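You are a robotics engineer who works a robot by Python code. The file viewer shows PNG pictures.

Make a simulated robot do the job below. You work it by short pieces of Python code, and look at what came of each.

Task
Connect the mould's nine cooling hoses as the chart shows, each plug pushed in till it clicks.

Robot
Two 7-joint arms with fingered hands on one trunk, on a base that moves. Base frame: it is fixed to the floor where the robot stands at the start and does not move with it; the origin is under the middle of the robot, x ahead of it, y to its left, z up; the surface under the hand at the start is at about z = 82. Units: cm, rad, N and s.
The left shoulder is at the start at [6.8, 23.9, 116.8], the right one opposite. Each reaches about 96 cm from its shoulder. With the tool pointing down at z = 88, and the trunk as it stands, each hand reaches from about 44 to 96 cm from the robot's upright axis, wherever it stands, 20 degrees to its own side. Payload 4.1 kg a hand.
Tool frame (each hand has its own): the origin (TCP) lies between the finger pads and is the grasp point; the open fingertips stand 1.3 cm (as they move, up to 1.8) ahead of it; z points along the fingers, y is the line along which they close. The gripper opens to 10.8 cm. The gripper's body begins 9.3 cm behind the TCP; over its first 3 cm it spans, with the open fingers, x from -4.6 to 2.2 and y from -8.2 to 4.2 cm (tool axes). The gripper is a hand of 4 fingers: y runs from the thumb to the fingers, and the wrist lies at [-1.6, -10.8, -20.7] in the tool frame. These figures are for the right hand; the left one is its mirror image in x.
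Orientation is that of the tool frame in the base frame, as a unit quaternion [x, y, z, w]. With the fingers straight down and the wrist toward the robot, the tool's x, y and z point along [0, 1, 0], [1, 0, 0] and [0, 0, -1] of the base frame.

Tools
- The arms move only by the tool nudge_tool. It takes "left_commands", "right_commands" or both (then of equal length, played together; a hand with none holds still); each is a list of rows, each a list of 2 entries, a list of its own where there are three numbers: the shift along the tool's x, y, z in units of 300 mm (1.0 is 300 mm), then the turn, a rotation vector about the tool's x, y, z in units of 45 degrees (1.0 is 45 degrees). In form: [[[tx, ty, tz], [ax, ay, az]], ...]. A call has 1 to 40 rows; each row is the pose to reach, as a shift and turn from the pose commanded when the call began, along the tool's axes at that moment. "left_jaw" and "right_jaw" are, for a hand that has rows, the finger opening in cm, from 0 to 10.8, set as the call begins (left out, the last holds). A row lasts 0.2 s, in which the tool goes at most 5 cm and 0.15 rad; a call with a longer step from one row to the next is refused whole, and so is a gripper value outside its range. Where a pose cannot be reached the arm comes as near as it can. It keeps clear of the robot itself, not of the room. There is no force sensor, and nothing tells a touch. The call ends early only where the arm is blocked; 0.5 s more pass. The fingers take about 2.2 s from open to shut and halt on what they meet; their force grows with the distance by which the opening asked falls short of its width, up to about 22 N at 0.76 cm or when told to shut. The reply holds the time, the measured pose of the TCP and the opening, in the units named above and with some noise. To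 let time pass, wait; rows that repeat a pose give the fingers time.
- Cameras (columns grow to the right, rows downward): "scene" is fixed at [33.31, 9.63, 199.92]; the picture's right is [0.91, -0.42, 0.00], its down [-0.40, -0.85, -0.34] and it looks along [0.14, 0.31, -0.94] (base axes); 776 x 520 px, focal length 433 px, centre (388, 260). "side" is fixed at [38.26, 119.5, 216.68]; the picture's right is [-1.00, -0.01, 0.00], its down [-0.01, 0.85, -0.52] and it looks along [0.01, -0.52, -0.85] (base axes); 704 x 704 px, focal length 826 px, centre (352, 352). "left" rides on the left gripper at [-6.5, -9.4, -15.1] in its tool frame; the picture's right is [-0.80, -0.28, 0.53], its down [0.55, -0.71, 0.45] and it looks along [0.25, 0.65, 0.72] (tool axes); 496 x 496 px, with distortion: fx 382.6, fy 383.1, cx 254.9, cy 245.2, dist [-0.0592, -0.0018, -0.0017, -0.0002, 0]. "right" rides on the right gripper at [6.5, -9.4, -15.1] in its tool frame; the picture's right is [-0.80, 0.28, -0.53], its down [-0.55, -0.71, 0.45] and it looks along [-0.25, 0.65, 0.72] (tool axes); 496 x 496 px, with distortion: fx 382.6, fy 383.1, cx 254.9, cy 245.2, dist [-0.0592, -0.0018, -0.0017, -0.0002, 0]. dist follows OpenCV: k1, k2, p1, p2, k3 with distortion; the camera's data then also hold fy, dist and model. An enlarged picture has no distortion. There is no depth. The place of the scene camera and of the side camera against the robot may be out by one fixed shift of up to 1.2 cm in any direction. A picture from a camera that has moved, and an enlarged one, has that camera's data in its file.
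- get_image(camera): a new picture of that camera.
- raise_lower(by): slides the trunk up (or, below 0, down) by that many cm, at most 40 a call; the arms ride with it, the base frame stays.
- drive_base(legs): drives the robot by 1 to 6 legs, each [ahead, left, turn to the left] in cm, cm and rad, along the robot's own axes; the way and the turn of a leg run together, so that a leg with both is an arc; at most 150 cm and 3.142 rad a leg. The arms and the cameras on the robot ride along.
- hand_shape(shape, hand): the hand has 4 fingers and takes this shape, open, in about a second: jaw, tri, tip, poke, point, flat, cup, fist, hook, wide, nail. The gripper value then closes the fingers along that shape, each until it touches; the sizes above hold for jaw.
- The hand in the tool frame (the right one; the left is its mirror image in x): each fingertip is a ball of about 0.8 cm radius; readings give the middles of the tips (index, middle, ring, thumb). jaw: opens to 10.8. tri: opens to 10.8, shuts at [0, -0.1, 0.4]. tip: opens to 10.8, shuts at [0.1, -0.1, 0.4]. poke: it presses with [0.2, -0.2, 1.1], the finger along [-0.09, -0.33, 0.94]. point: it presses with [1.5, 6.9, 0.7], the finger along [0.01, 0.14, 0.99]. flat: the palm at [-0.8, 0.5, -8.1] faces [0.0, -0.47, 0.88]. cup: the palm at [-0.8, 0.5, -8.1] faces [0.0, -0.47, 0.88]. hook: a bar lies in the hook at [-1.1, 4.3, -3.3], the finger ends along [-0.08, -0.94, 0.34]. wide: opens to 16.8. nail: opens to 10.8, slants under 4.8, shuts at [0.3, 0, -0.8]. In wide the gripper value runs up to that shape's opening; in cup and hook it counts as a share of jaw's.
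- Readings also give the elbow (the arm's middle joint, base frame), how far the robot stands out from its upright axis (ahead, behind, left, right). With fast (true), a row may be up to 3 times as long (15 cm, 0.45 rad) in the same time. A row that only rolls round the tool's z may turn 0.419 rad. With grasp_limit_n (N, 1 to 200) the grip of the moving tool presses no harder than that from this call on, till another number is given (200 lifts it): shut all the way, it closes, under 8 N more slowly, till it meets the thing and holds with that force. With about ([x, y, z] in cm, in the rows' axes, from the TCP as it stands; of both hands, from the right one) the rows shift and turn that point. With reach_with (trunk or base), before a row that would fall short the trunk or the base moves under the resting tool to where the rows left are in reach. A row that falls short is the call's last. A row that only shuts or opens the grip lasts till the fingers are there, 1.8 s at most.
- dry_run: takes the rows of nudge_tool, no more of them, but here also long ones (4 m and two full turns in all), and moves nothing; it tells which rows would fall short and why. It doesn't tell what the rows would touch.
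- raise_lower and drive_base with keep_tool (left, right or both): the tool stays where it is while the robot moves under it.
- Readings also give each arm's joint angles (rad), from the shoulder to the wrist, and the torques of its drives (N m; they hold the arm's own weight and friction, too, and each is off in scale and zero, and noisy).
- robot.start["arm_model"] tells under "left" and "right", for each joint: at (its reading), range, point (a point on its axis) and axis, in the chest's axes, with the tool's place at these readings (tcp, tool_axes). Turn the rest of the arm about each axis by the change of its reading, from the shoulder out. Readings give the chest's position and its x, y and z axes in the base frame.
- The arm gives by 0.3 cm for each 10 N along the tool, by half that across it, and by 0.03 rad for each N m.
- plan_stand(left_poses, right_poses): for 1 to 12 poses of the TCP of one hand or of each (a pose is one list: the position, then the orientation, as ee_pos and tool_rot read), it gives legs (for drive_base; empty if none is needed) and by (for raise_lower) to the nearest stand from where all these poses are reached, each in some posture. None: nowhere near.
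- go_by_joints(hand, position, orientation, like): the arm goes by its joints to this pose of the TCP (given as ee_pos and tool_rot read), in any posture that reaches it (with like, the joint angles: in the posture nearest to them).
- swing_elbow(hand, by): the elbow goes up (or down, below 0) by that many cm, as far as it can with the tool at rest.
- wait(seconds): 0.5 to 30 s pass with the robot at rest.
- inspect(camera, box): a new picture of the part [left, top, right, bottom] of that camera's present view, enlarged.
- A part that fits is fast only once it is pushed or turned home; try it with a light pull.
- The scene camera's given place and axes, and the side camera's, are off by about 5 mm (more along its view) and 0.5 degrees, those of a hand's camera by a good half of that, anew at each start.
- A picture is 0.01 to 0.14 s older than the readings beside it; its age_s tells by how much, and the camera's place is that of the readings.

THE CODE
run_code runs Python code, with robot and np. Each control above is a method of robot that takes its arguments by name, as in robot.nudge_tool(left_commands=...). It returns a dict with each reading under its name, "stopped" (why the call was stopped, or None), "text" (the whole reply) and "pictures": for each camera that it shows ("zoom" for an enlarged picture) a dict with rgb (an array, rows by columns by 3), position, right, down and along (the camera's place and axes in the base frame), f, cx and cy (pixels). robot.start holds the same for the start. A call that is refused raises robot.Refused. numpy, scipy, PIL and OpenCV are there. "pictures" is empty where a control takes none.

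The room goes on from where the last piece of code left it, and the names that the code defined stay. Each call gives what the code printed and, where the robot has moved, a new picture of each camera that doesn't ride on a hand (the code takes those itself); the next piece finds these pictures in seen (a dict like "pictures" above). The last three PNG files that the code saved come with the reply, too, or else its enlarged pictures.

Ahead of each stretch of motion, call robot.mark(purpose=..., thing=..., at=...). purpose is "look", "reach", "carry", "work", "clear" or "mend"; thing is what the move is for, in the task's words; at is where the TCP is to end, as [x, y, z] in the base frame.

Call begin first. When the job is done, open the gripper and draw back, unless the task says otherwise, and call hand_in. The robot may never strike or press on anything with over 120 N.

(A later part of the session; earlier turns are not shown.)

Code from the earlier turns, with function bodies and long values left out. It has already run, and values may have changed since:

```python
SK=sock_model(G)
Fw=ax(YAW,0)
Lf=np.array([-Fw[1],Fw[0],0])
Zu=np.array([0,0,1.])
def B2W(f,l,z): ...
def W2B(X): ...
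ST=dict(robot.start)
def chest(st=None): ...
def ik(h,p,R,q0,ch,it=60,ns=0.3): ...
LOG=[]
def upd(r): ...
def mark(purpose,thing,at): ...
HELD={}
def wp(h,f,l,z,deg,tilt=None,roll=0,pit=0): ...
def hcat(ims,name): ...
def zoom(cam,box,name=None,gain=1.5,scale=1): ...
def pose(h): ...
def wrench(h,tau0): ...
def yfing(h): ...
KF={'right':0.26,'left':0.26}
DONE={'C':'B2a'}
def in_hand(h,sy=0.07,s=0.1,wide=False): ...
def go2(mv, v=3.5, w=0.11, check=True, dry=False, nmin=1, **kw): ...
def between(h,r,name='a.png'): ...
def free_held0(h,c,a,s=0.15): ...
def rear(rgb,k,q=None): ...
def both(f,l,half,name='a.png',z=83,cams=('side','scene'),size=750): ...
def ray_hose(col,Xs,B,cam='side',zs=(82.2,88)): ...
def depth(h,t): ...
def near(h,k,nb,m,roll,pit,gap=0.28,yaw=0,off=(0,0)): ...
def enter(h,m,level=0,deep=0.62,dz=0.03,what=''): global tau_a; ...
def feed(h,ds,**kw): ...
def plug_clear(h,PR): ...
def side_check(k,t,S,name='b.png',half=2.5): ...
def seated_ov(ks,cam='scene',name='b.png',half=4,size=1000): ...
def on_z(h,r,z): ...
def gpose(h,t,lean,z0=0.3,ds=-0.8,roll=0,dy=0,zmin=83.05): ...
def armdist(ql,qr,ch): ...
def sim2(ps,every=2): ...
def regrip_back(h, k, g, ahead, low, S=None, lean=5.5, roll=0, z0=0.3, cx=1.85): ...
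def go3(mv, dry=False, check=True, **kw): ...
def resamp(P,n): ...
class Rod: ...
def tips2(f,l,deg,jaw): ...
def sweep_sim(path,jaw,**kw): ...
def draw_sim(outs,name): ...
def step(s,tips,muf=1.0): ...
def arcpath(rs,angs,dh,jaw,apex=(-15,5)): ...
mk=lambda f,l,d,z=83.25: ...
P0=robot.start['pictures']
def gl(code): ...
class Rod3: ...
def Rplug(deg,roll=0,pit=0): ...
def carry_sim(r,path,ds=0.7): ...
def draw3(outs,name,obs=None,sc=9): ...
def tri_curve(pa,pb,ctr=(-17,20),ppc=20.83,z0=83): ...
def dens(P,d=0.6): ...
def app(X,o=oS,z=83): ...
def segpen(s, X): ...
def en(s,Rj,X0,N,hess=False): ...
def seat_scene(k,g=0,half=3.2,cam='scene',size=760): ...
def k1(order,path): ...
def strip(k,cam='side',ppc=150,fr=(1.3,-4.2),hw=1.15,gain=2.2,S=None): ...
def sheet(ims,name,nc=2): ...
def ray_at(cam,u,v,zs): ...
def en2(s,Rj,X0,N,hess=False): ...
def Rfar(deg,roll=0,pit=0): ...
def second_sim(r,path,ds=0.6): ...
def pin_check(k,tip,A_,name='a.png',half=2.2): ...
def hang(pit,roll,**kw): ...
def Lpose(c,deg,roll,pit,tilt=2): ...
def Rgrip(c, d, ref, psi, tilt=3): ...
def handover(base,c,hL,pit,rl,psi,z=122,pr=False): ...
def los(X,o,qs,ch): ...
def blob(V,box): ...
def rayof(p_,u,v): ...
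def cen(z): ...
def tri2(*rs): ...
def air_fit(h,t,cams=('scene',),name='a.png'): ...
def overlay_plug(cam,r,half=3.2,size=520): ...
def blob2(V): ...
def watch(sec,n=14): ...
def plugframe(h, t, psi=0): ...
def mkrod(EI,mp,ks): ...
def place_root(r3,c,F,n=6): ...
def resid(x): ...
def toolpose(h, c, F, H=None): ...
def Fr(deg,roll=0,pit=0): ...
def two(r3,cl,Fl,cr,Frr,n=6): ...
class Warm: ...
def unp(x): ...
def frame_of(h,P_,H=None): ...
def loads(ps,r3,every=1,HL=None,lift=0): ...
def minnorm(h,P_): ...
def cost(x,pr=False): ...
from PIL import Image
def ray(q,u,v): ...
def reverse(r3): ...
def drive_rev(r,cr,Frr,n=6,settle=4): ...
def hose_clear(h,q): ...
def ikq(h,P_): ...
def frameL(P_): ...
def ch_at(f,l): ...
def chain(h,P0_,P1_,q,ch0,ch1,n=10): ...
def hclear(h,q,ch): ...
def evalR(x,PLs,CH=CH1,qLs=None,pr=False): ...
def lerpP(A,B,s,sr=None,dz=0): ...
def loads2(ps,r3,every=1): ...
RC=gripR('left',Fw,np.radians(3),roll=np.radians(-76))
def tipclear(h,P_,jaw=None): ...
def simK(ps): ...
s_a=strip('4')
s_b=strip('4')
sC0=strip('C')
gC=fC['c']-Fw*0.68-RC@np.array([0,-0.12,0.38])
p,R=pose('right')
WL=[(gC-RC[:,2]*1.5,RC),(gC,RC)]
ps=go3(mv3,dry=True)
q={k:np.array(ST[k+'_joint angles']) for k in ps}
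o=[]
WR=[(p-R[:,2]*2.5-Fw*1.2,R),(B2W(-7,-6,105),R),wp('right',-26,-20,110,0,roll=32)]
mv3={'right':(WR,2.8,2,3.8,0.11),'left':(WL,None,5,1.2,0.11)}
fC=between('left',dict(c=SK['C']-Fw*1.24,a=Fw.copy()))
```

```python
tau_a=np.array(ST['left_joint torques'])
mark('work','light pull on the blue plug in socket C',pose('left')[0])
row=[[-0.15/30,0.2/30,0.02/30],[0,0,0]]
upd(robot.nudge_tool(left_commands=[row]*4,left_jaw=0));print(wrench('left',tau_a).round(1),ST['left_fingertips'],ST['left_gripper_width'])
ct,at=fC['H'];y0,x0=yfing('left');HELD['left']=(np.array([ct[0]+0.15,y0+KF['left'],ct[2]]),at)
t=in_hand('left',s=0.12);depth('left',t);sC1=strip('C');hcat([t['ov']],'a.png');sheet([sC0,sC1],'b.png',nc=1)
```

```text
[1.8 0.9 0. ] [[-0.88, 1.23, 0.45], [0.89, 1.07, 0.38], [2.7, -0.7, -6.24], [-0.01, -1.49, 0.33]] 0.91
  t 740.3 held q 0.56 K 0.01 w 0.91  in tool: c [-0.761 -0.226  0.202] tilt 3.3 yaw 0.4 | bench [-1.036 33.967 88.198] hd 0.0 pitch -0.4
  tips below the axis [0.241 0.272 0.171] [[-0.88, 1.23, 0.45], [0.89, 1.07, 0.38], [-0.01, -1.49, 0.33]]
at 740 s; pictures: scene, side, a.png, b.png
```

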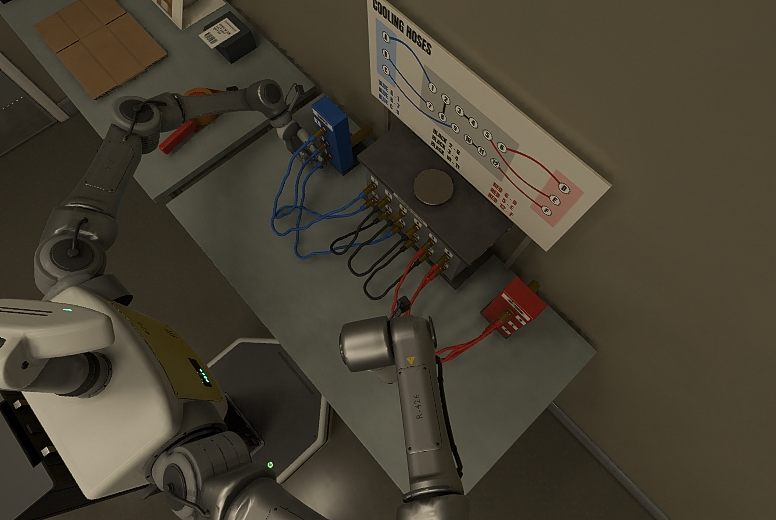

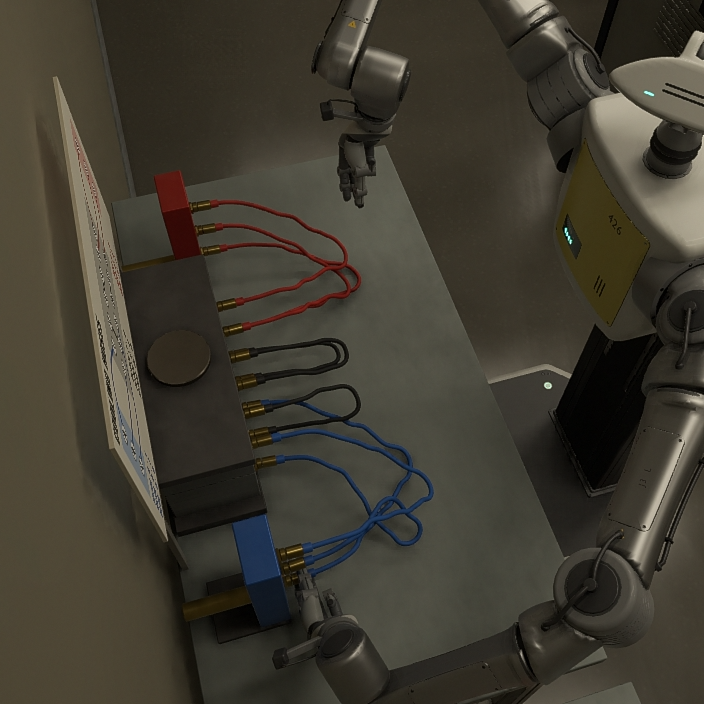

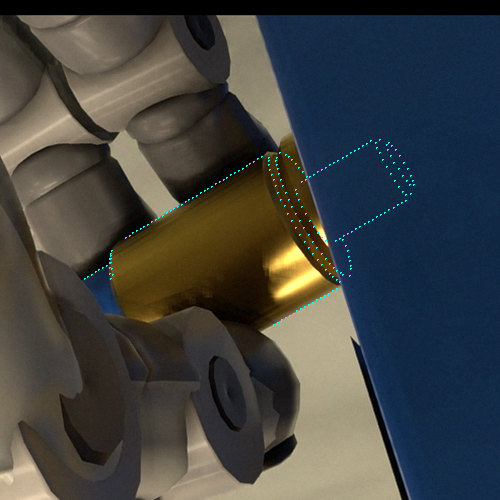

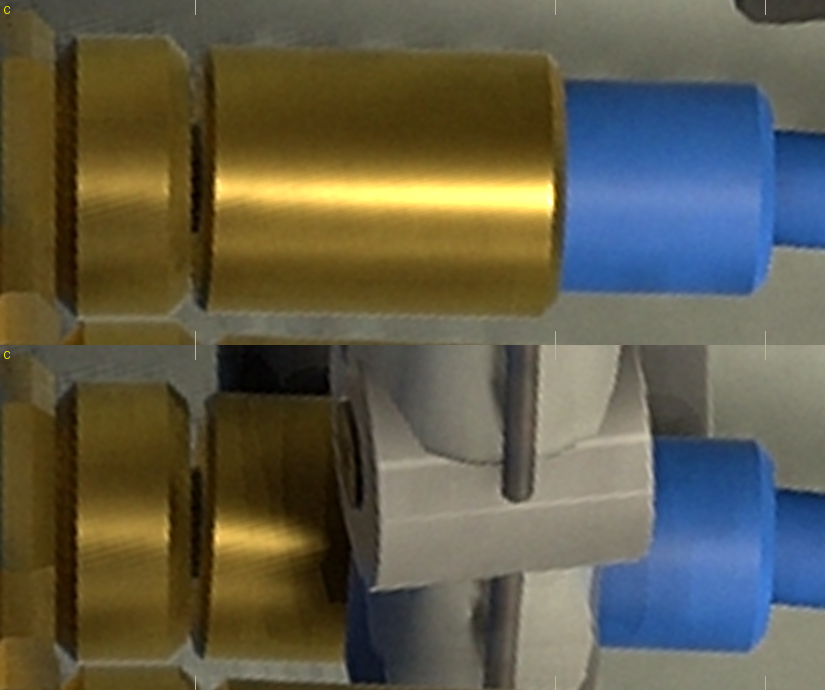

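```python
feed('left',[(-0.22,0,0),(-0.45,0,0)])
sC2=strip('C');sheet([sC1,sC2],'b.png',nc=1)
```

```text
feed: asked [-0.45 -0.    0.  ] went [-0.11   0.067  0.005] force change [-10.3  -2.5   0. ] total [-8.4 -1.6  0. ] w 0.74
at 741 s; pictures: scene, side, b.png
```

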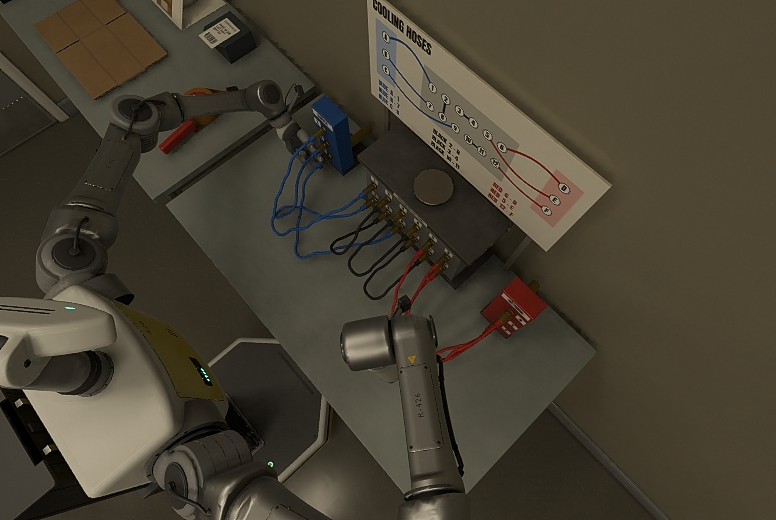

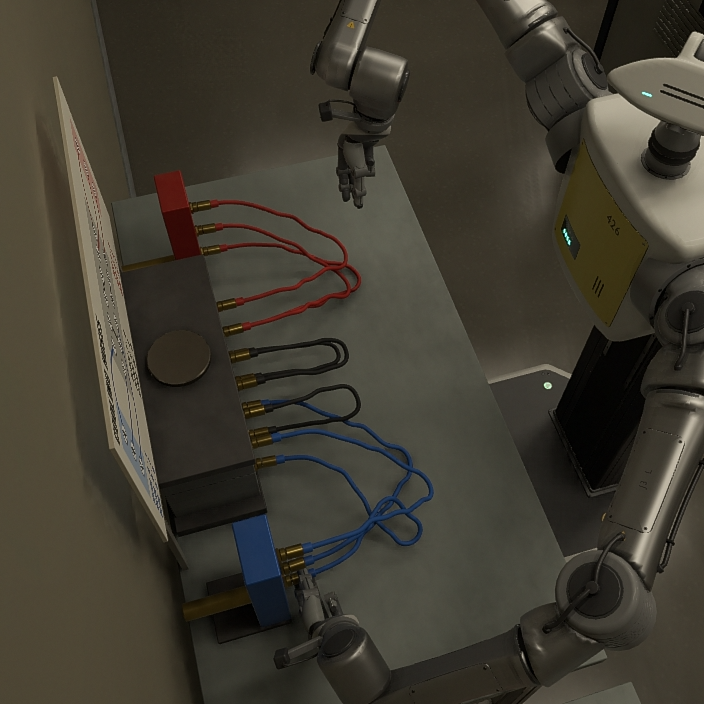

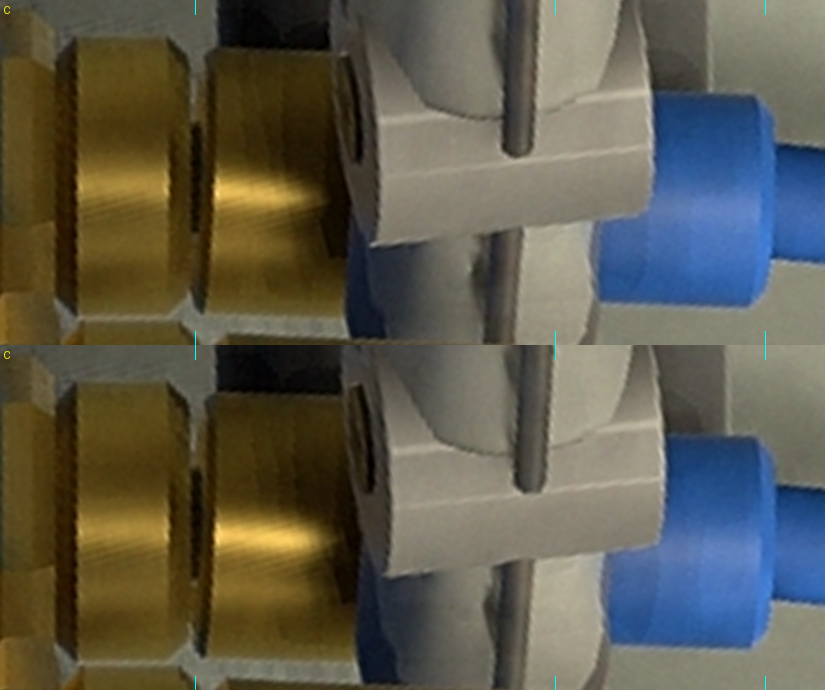

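```python
p,R=pose('left')
WL=[(p-R[:,2]*2.0,R),(p-R[:,2]*4.5-Fw*1.2,R),wp('left',-7,43.5,94,0,roll=-68),wp('left',-16,43,104,0,roll=-52),wp('left',-26,38,110,0,roll=-40)]
ps=go2({'left':(WL,3.2,2)},dry=True);sim2(ps,2)
q_=np.array(ST['left_joint angles']);o=[]
for P_ in ps['left']:
    q_=ik('left',*P_,q_,chest(),30,ns=0)[0];o.append((hclear('left',q_,chest())[0],tipclear('left',P_,3.2)))
print(np.array(o).T)
if min(x[0] for x in o)>2 and min(x[1] for x in o)>1:
    mark('clear','let go of plug C and draw back',WL[-1][0]);go2({'left':(WL,3.2,2)})
```

```text
16 rows: every row is in reach
left fingertips at the last pose, as now bent (base frame): [[21.9, 79.2, 109.0], [20.1, 78.4, 108.9], [16.6, 80.8, 115.4], [21.5, 76.9, 110.8]]
0  left [-1.9 34.1 87.9] e0.00 mg0.90 hand:('supply', 1.0) (65.6, 'elbow', 'wrist')
2  left [-2.  35.4 88.2] e0.00 mg0.88 hand:('supply', 1.1) (65.8, 'elbow', 'wrist')
4  left [-4.3 40.3 89.9] e0.00 mg0.88 hand:('bench', 3.9) (68.4, 'elbow', 'wrist')
6  left [-7.3 43.5 94.4] e0.00 mg0.95 hand:('bench', 8.9) (67.9, 'wrist', 'cam')
8  left [-11.4  43.4  99.4] e0.00 mg0.96 hand:('things2', 11.8) (62.8, 'wrist', 'wrist')
10  left [-15.9  43.  103.9] e0.00 mg0.83 hand:('things2', 15.2) (58.4, 'fore', 'wrist')
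12  left [-21.   41.2 107.5] e0.00 mg0.62 hand:('things2', 19.9) (52.9, 'wrist', 'wrist')
14  left [-25.2  38.6 109.6] e0.00 mg0.44 hand:('things2', 23.7) (48.1, 'wrist', 'wrist')
15  left [-26.  38. 110.] e0.00 mg0.41 hand:('things2', 24.4) (47.2, 'wrist', 'wrist')
[[ 4.6  4.6  5.8  7.9 10.  11.2 11.9 12.5 12.9 13.5 14.7 15.9 17.  18.1 19.  19.5]
 [ 2.7  2.7  2.4  2.8  4.1  5.9  7.4  7.5  8.   9.4 11.1 12.6 13.7 15.1 16.1 16.6]]
left n=16 at [-26.233  38.407 110.185] err [-0.233  0.407  0.185] rot [ 0.004  0.004 -0.01 ] w 3.37
at 746 s; pictures: scene, side
```

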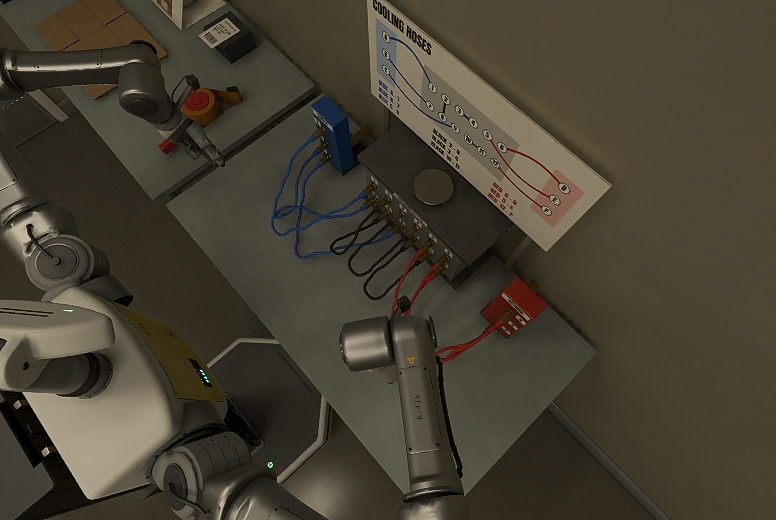

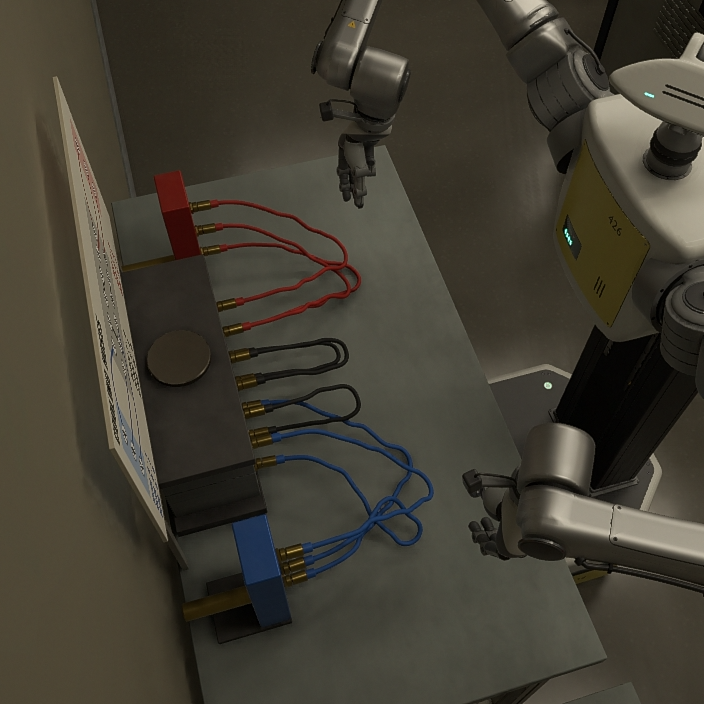

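```python
sheet([strip(k,ppc=110) for k in '1 2 3 4 5 6 A B C D E F'.split()],'a.png',nc=3)
sheet([strip(k,ppc=110) for k in '7 8 9 10 11 12'.split()]+[strip(k,cam='scene',ppc=110) for k in '7 8 9 10 11 12'.split()],'b.png',nc=3)
z=zoom('scene',[255,0,625,300]);Image.fromarray(np.clip(z['rgb']*1.4,0,255).astype(np.uint8)).resize((1400,int(1400*z['rgb'].shape[0]/z['rgb'].shape[1])),Image.LANCZOS).save('c.png')
```

```text
at 746 s; pictures: a.png, b.png, c.png
```

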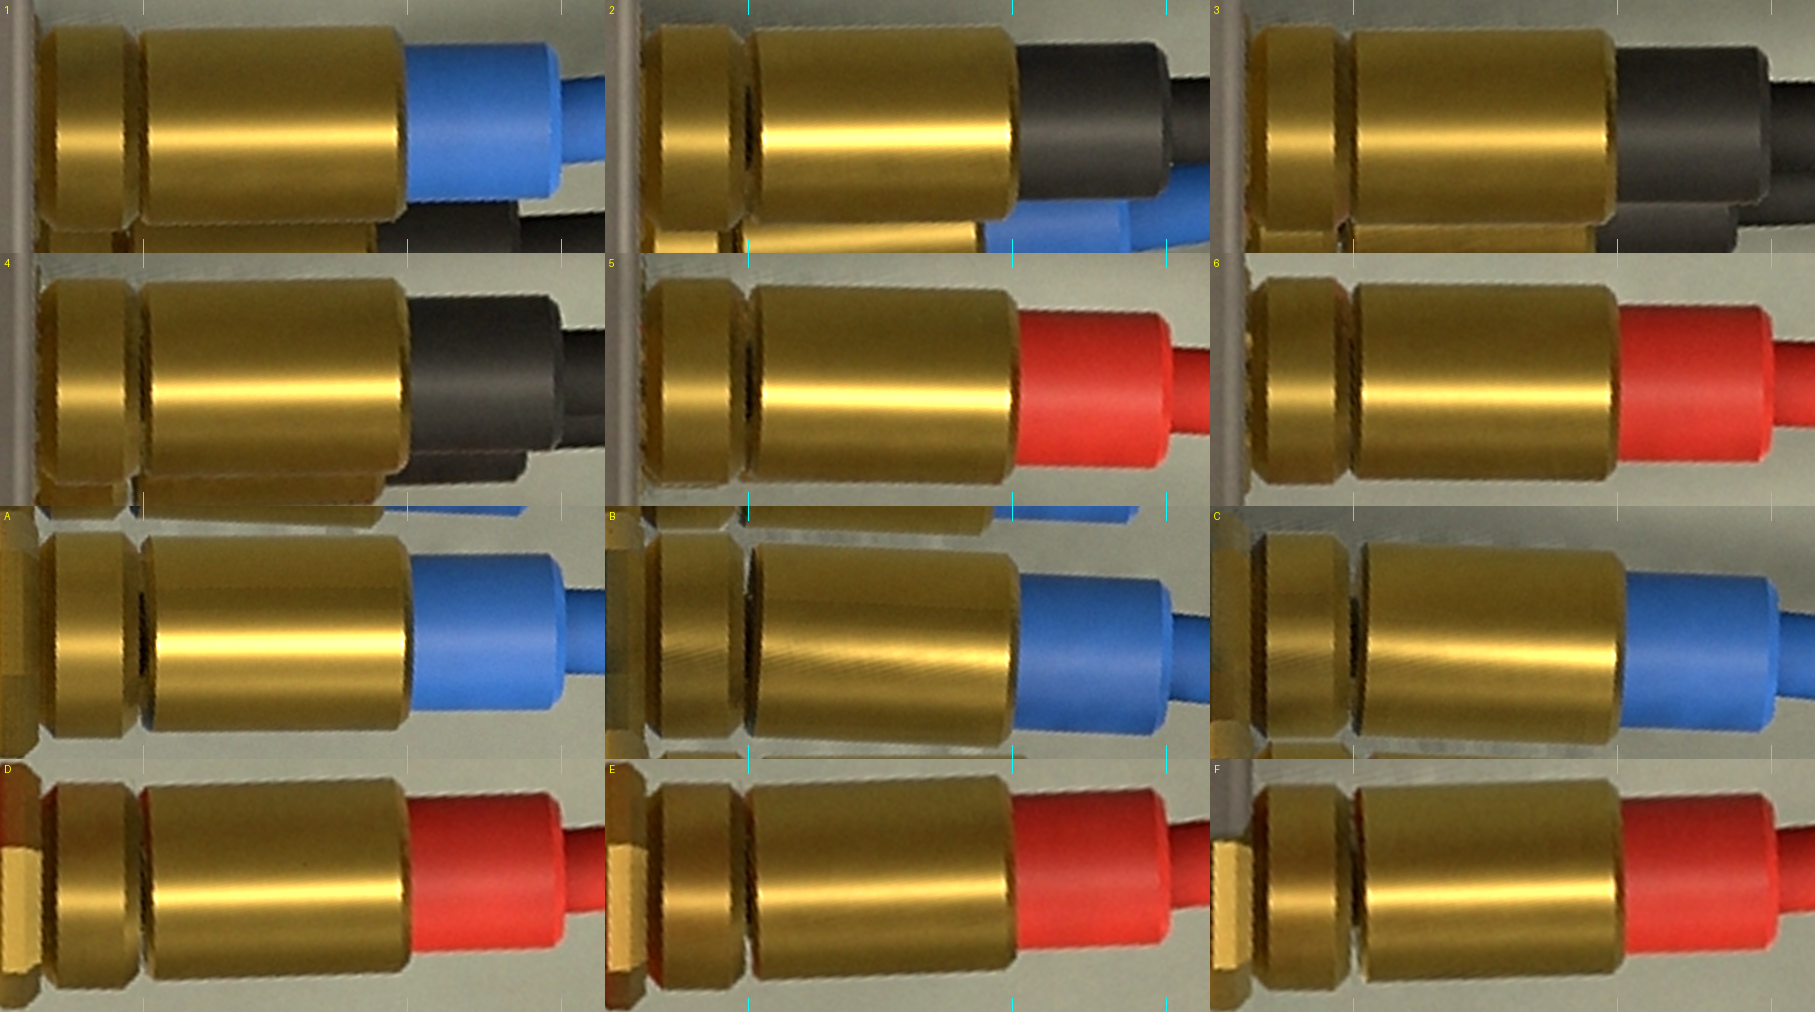

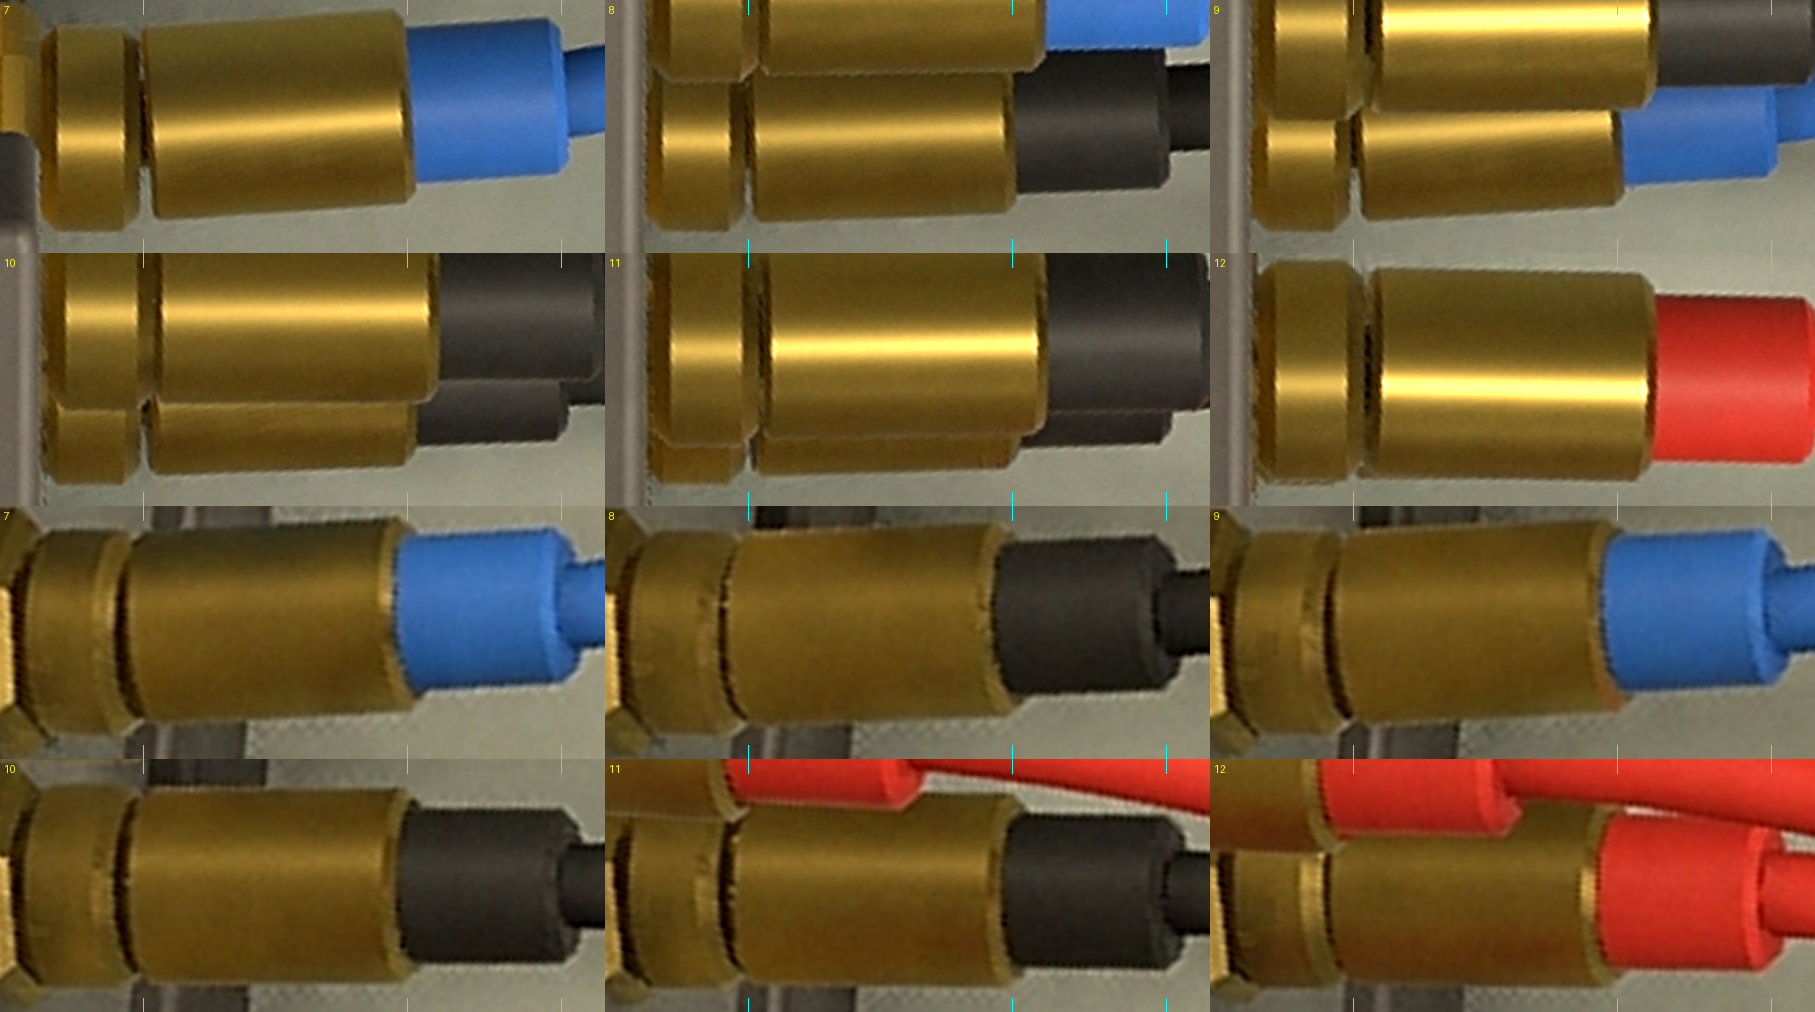

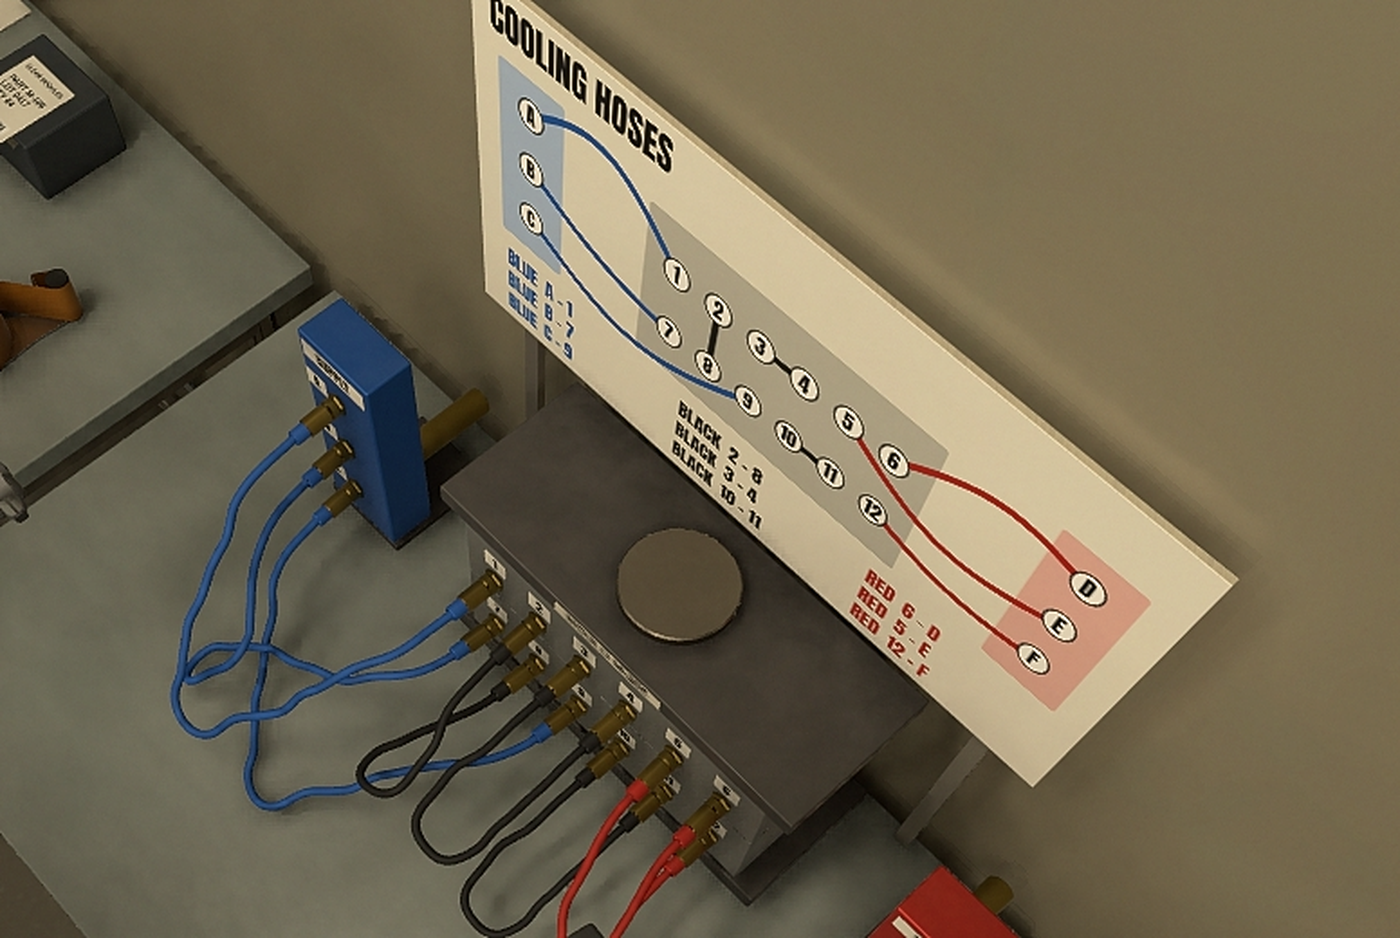

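```python
z=zoom('side',[150,165,390,405]);Image.fromarray(np.clip(z['rgb']*1.5,0,255).astype(np.uint8)).resize((1100,1100),Image.LANCZOS).save('a.png')
s0=robot.start['pictures']['scene']['rgb'];s1=robot.get_image(camera='scene')['pictures']['scene']['rgb']
Image.fromarray(np.clip(np.concatenate([s0,s1],1)*1.3,0,255).astype(np.uint8)).save('b.png')
r=robot.get_image(camera='right')['pictures']['right']['rgb'];Image.fromarray(np.clip(r*1.5,0,255).astype(np.uint8)).resize((900,900),Image.LANCZOS).save('c.png')
print(ST['left_gripper_width'],ST['right_gripper_width'])
```

```text
3.37 2.84
at 746 s; pictures: a.png, b.png, c.png
```

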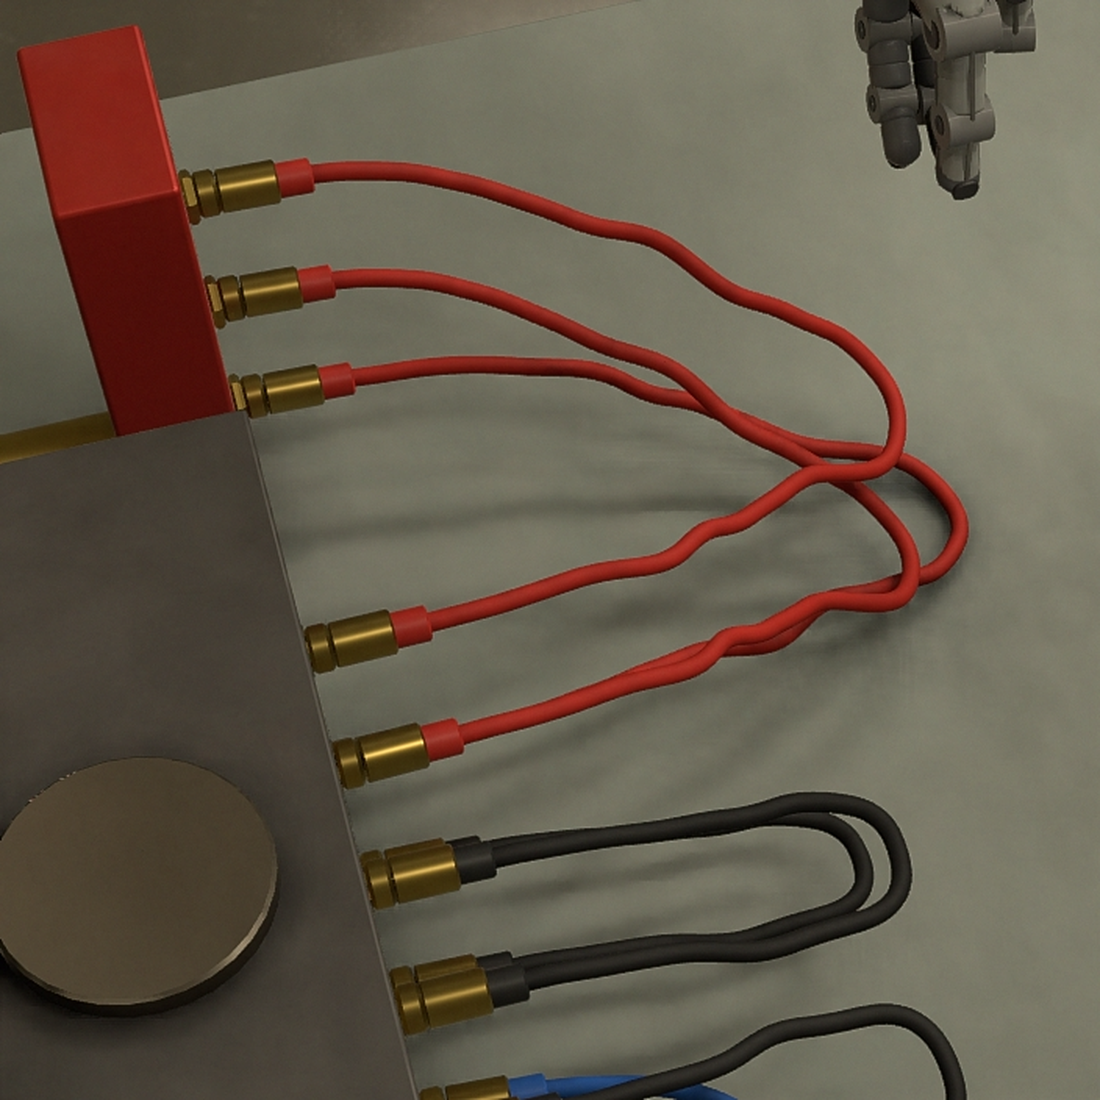

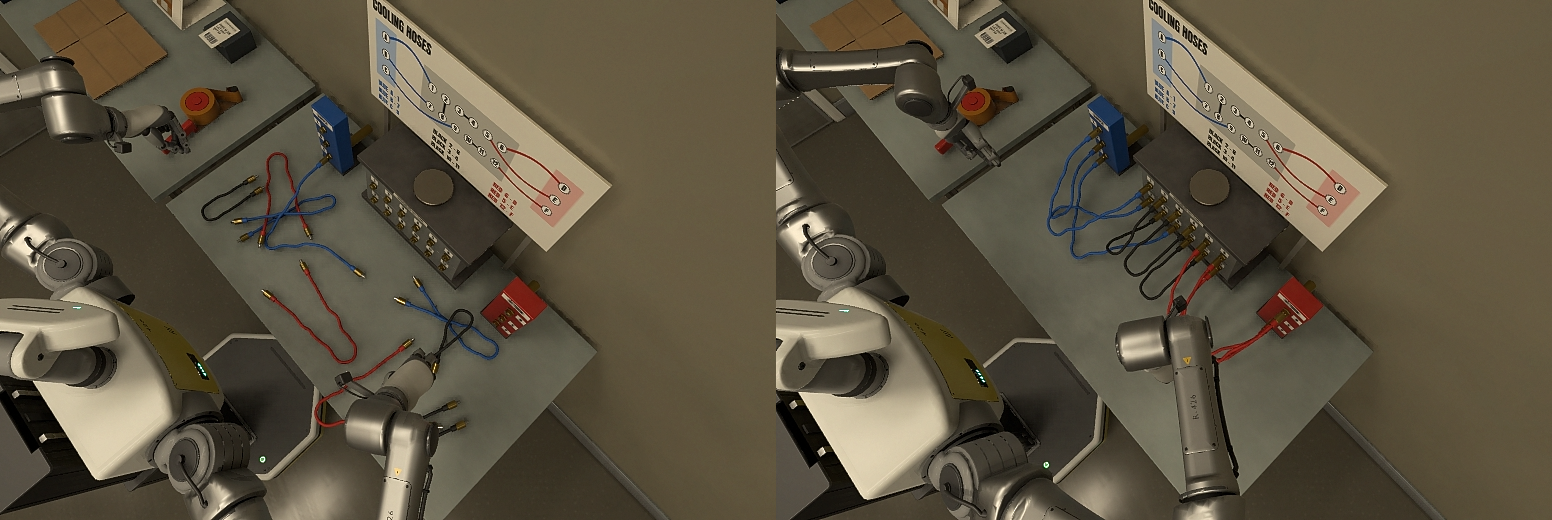

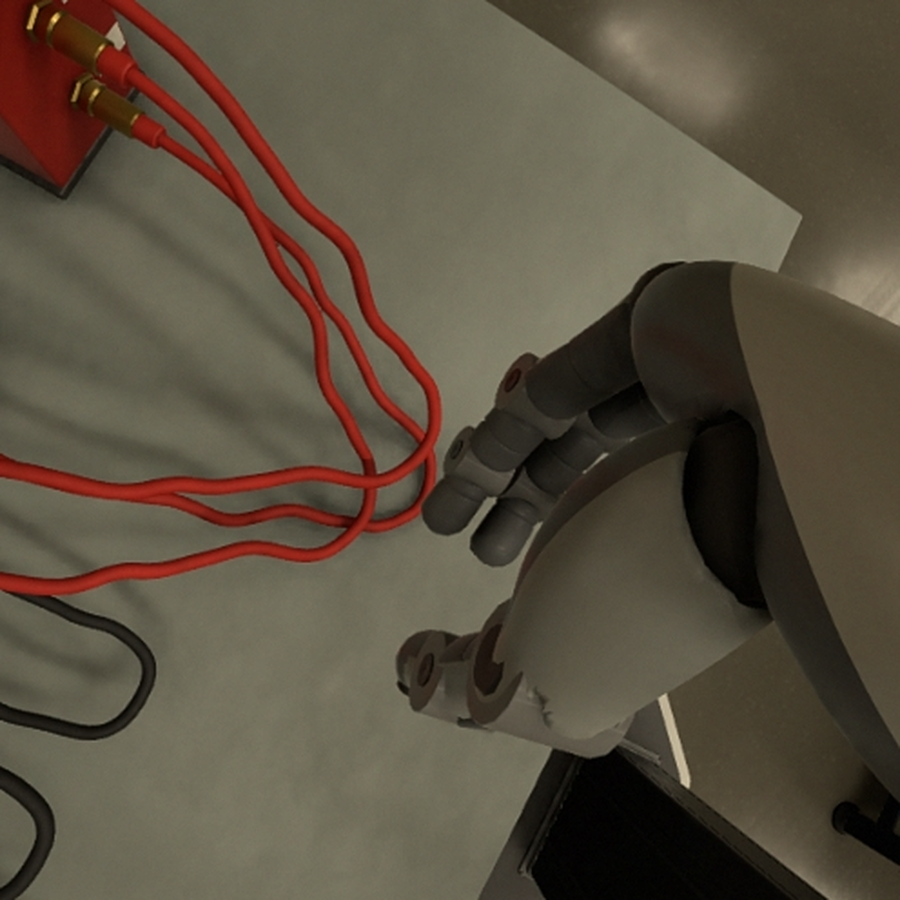

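```python
Image.fromarray(np.clip(s0[80:300,180:400]*1.5,0,255).astype(np.uint8)).resize((880,880),Image.LANCZOS).save('a.png')
pl,Rl=pose('left');pr_,Rr=pose('right')
mark('clear','open the hands and draw back from the mould',pr_-Fw*4+Zu*2)
go2({'left':([(pl-Fw*4+Zu*2,Rl)],10.0,0),'right':([(pr_-Fw*4-Lf*2+Zu*2,Rr)],10.0,0)},v=1.0)
sheet([strip(k,ppc=80) for k in '1 2 3 4 5 6 A B C D E F'.split()]+[strip(k,cam='scene',ppc=80) for k in '7 8 9 10 11 12'.split()],'b.png',nc=3)
```

```text
left n=7 at [-30.25   38.13  112.246] err [-0.017 -0.277  0.061] rot [-0.     0.     0.002] w 10.14
right n=7 at [-30.244 -22.005 111.983] err [-0.032 -0.077 -0.156] rot [-0.001  0.001 -0.002] w 9.98
at 749 s; pictures: scene, side, a.png, b.png
```

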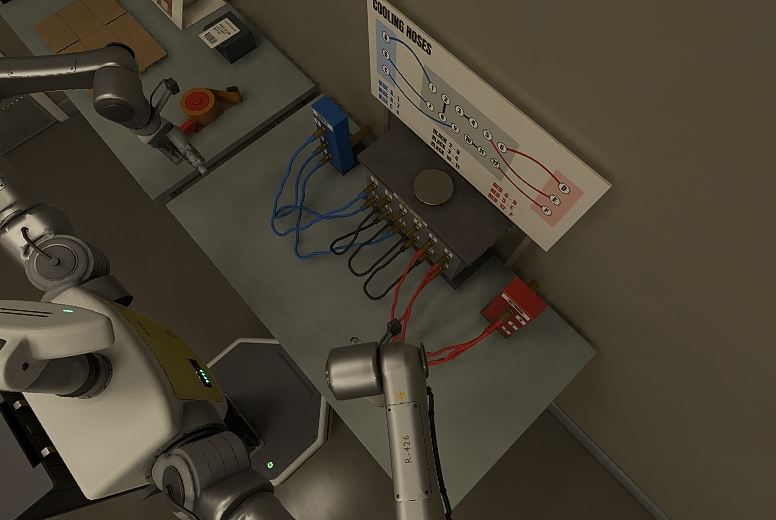

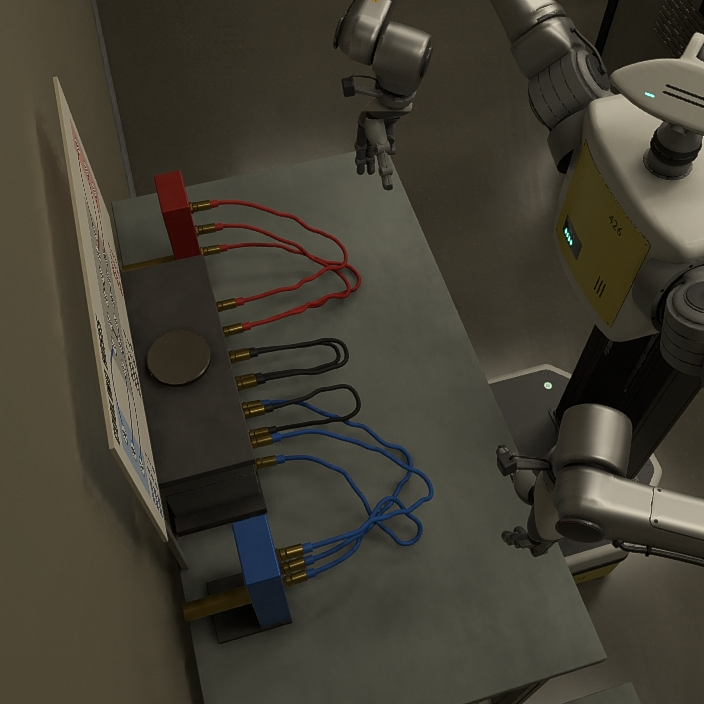

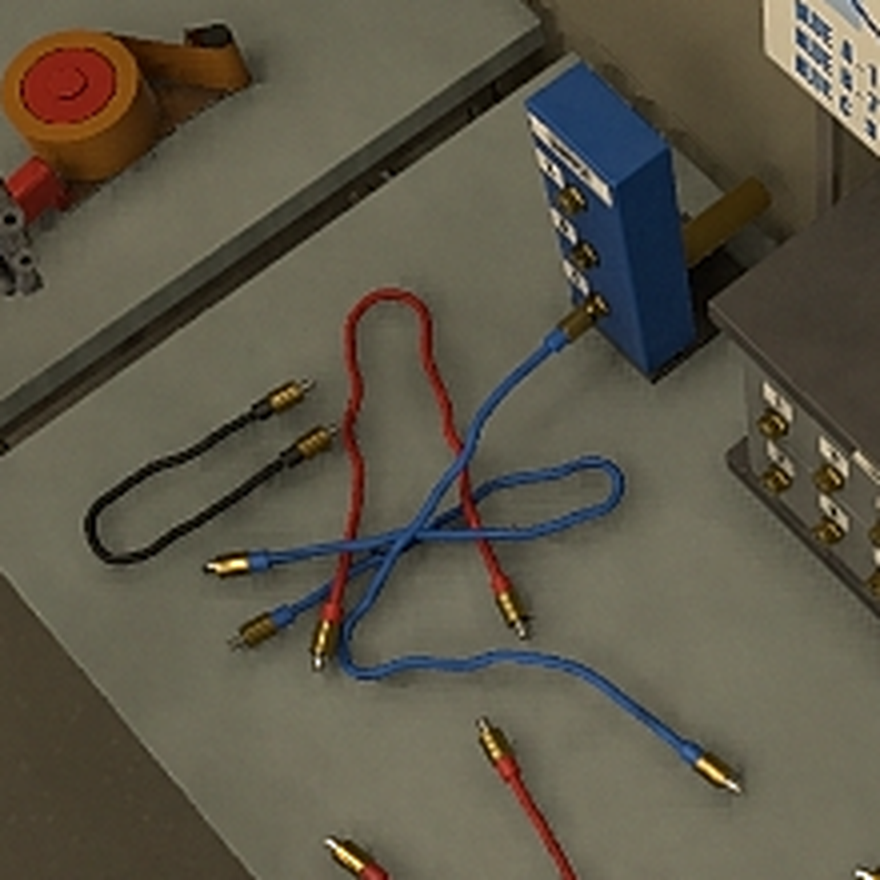

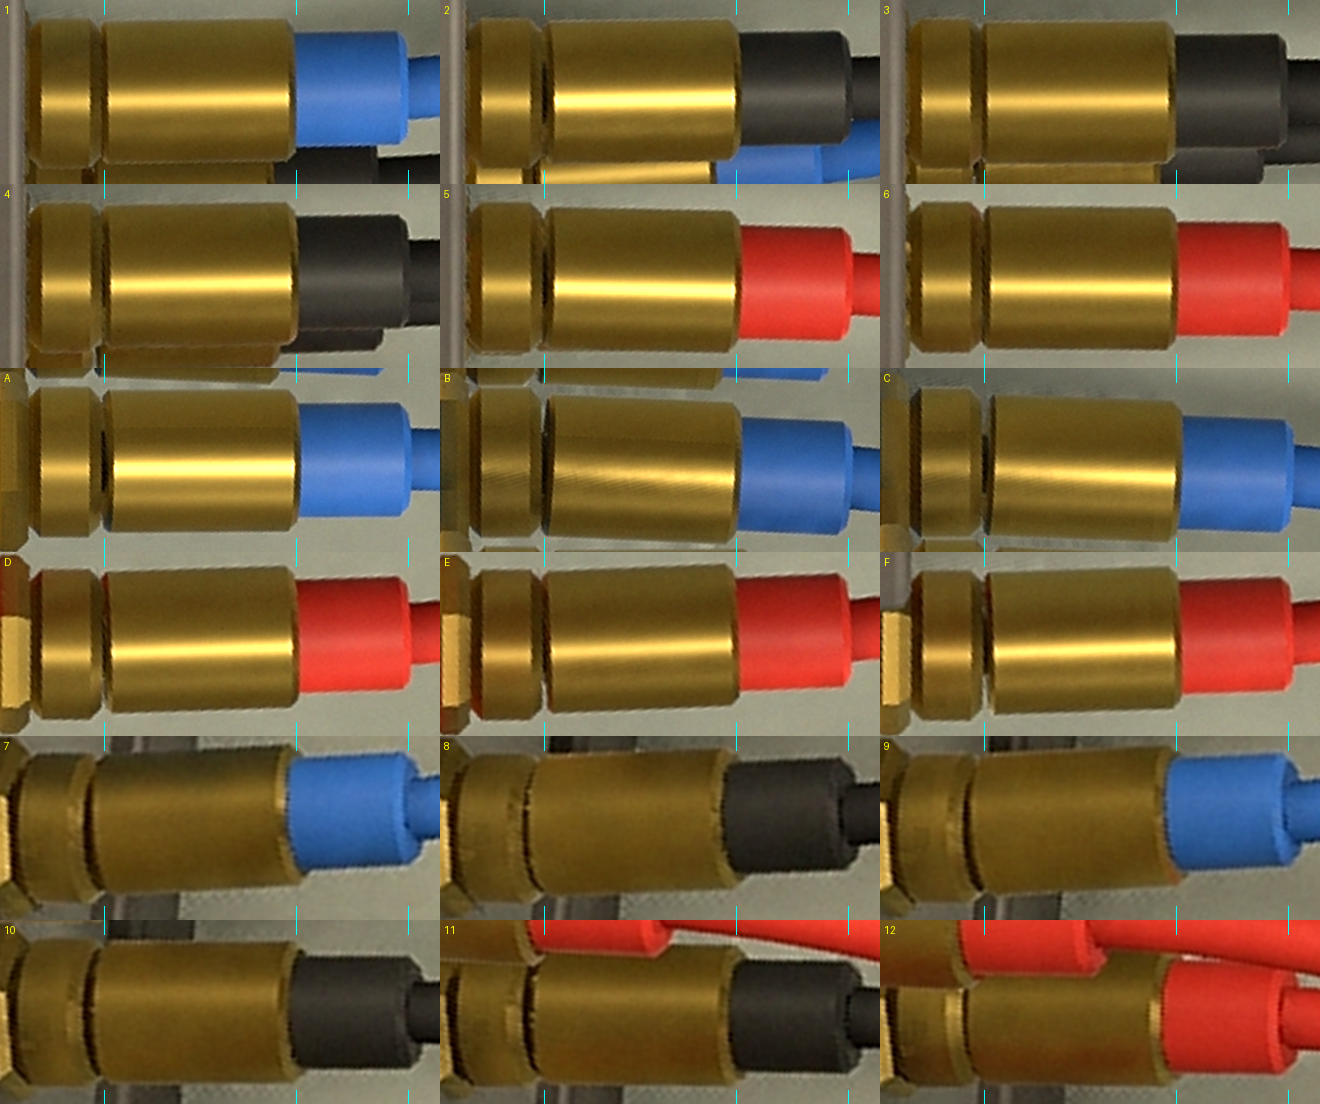

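```python
a0=P0['scene']['rgb'];print(np.abs(a0.astype(float)-s0).mean(),robot.start.get('time_s'),[ (L.get('time_s')) for L in LOG[:3]])
import glob,os
fs=sorted(glob.glob('**/*scene*.png',recursive=True)+glob.glob('/tmp/**/*scene*.png',recursive=True),key=os.path.getmtime);print(fs[:4],len(fs))
s1=seen['scene']['rgb']
ims=[a0,s1]
Image.fromarray(np.clip(np.concatenate(ims,1)*1.3,0,255).astype(np.uint8)).save('b.png')
```

```text
0.0 0.0 [2.9, 3.8, 18.2]
['pics/001_scene.png', 'pics/694_scene.png', 'pics/1246_scene.png', 'pics/1402_scene.png'] 296
at 749 s; pictures: b.png
```

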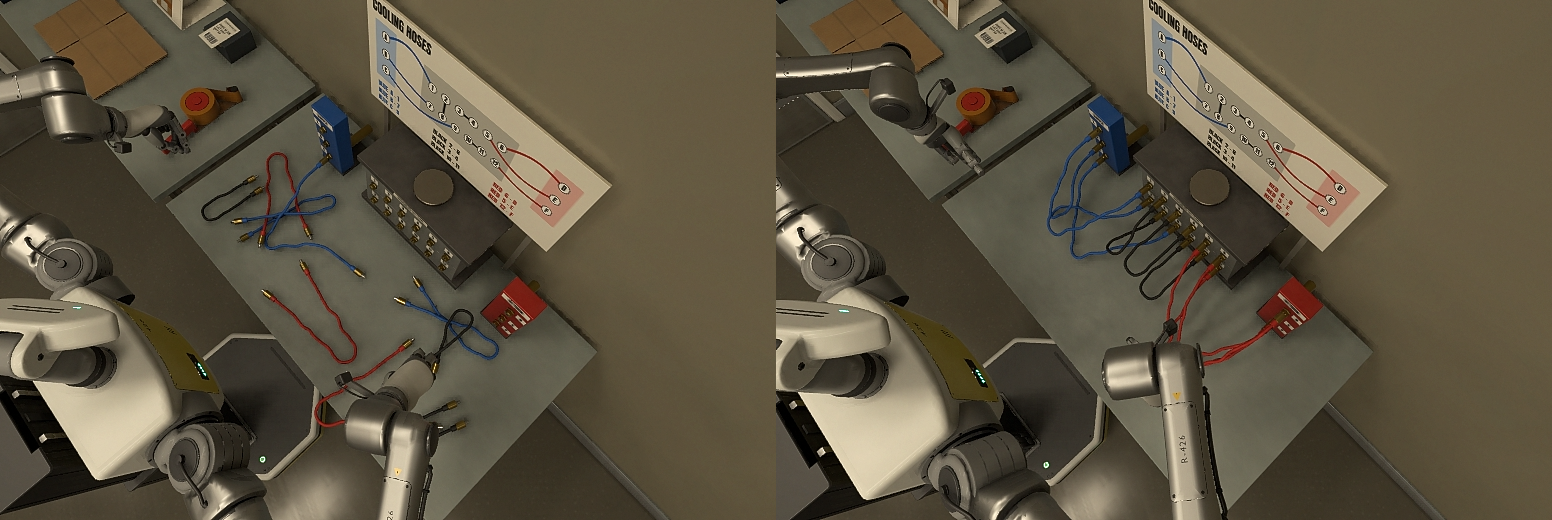

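```python
a0=np.array(Image.open('pics/001_scene.png').convert('RGB'));print(a0.shape)
Image.fromarray(np.clip(np.concatenate([a0,s1],1)*1.3,0,255).astype(np.uint8)).save('b.png')
```

```text
(520, 776, 3)
at 749 s; pictures: b.png
```

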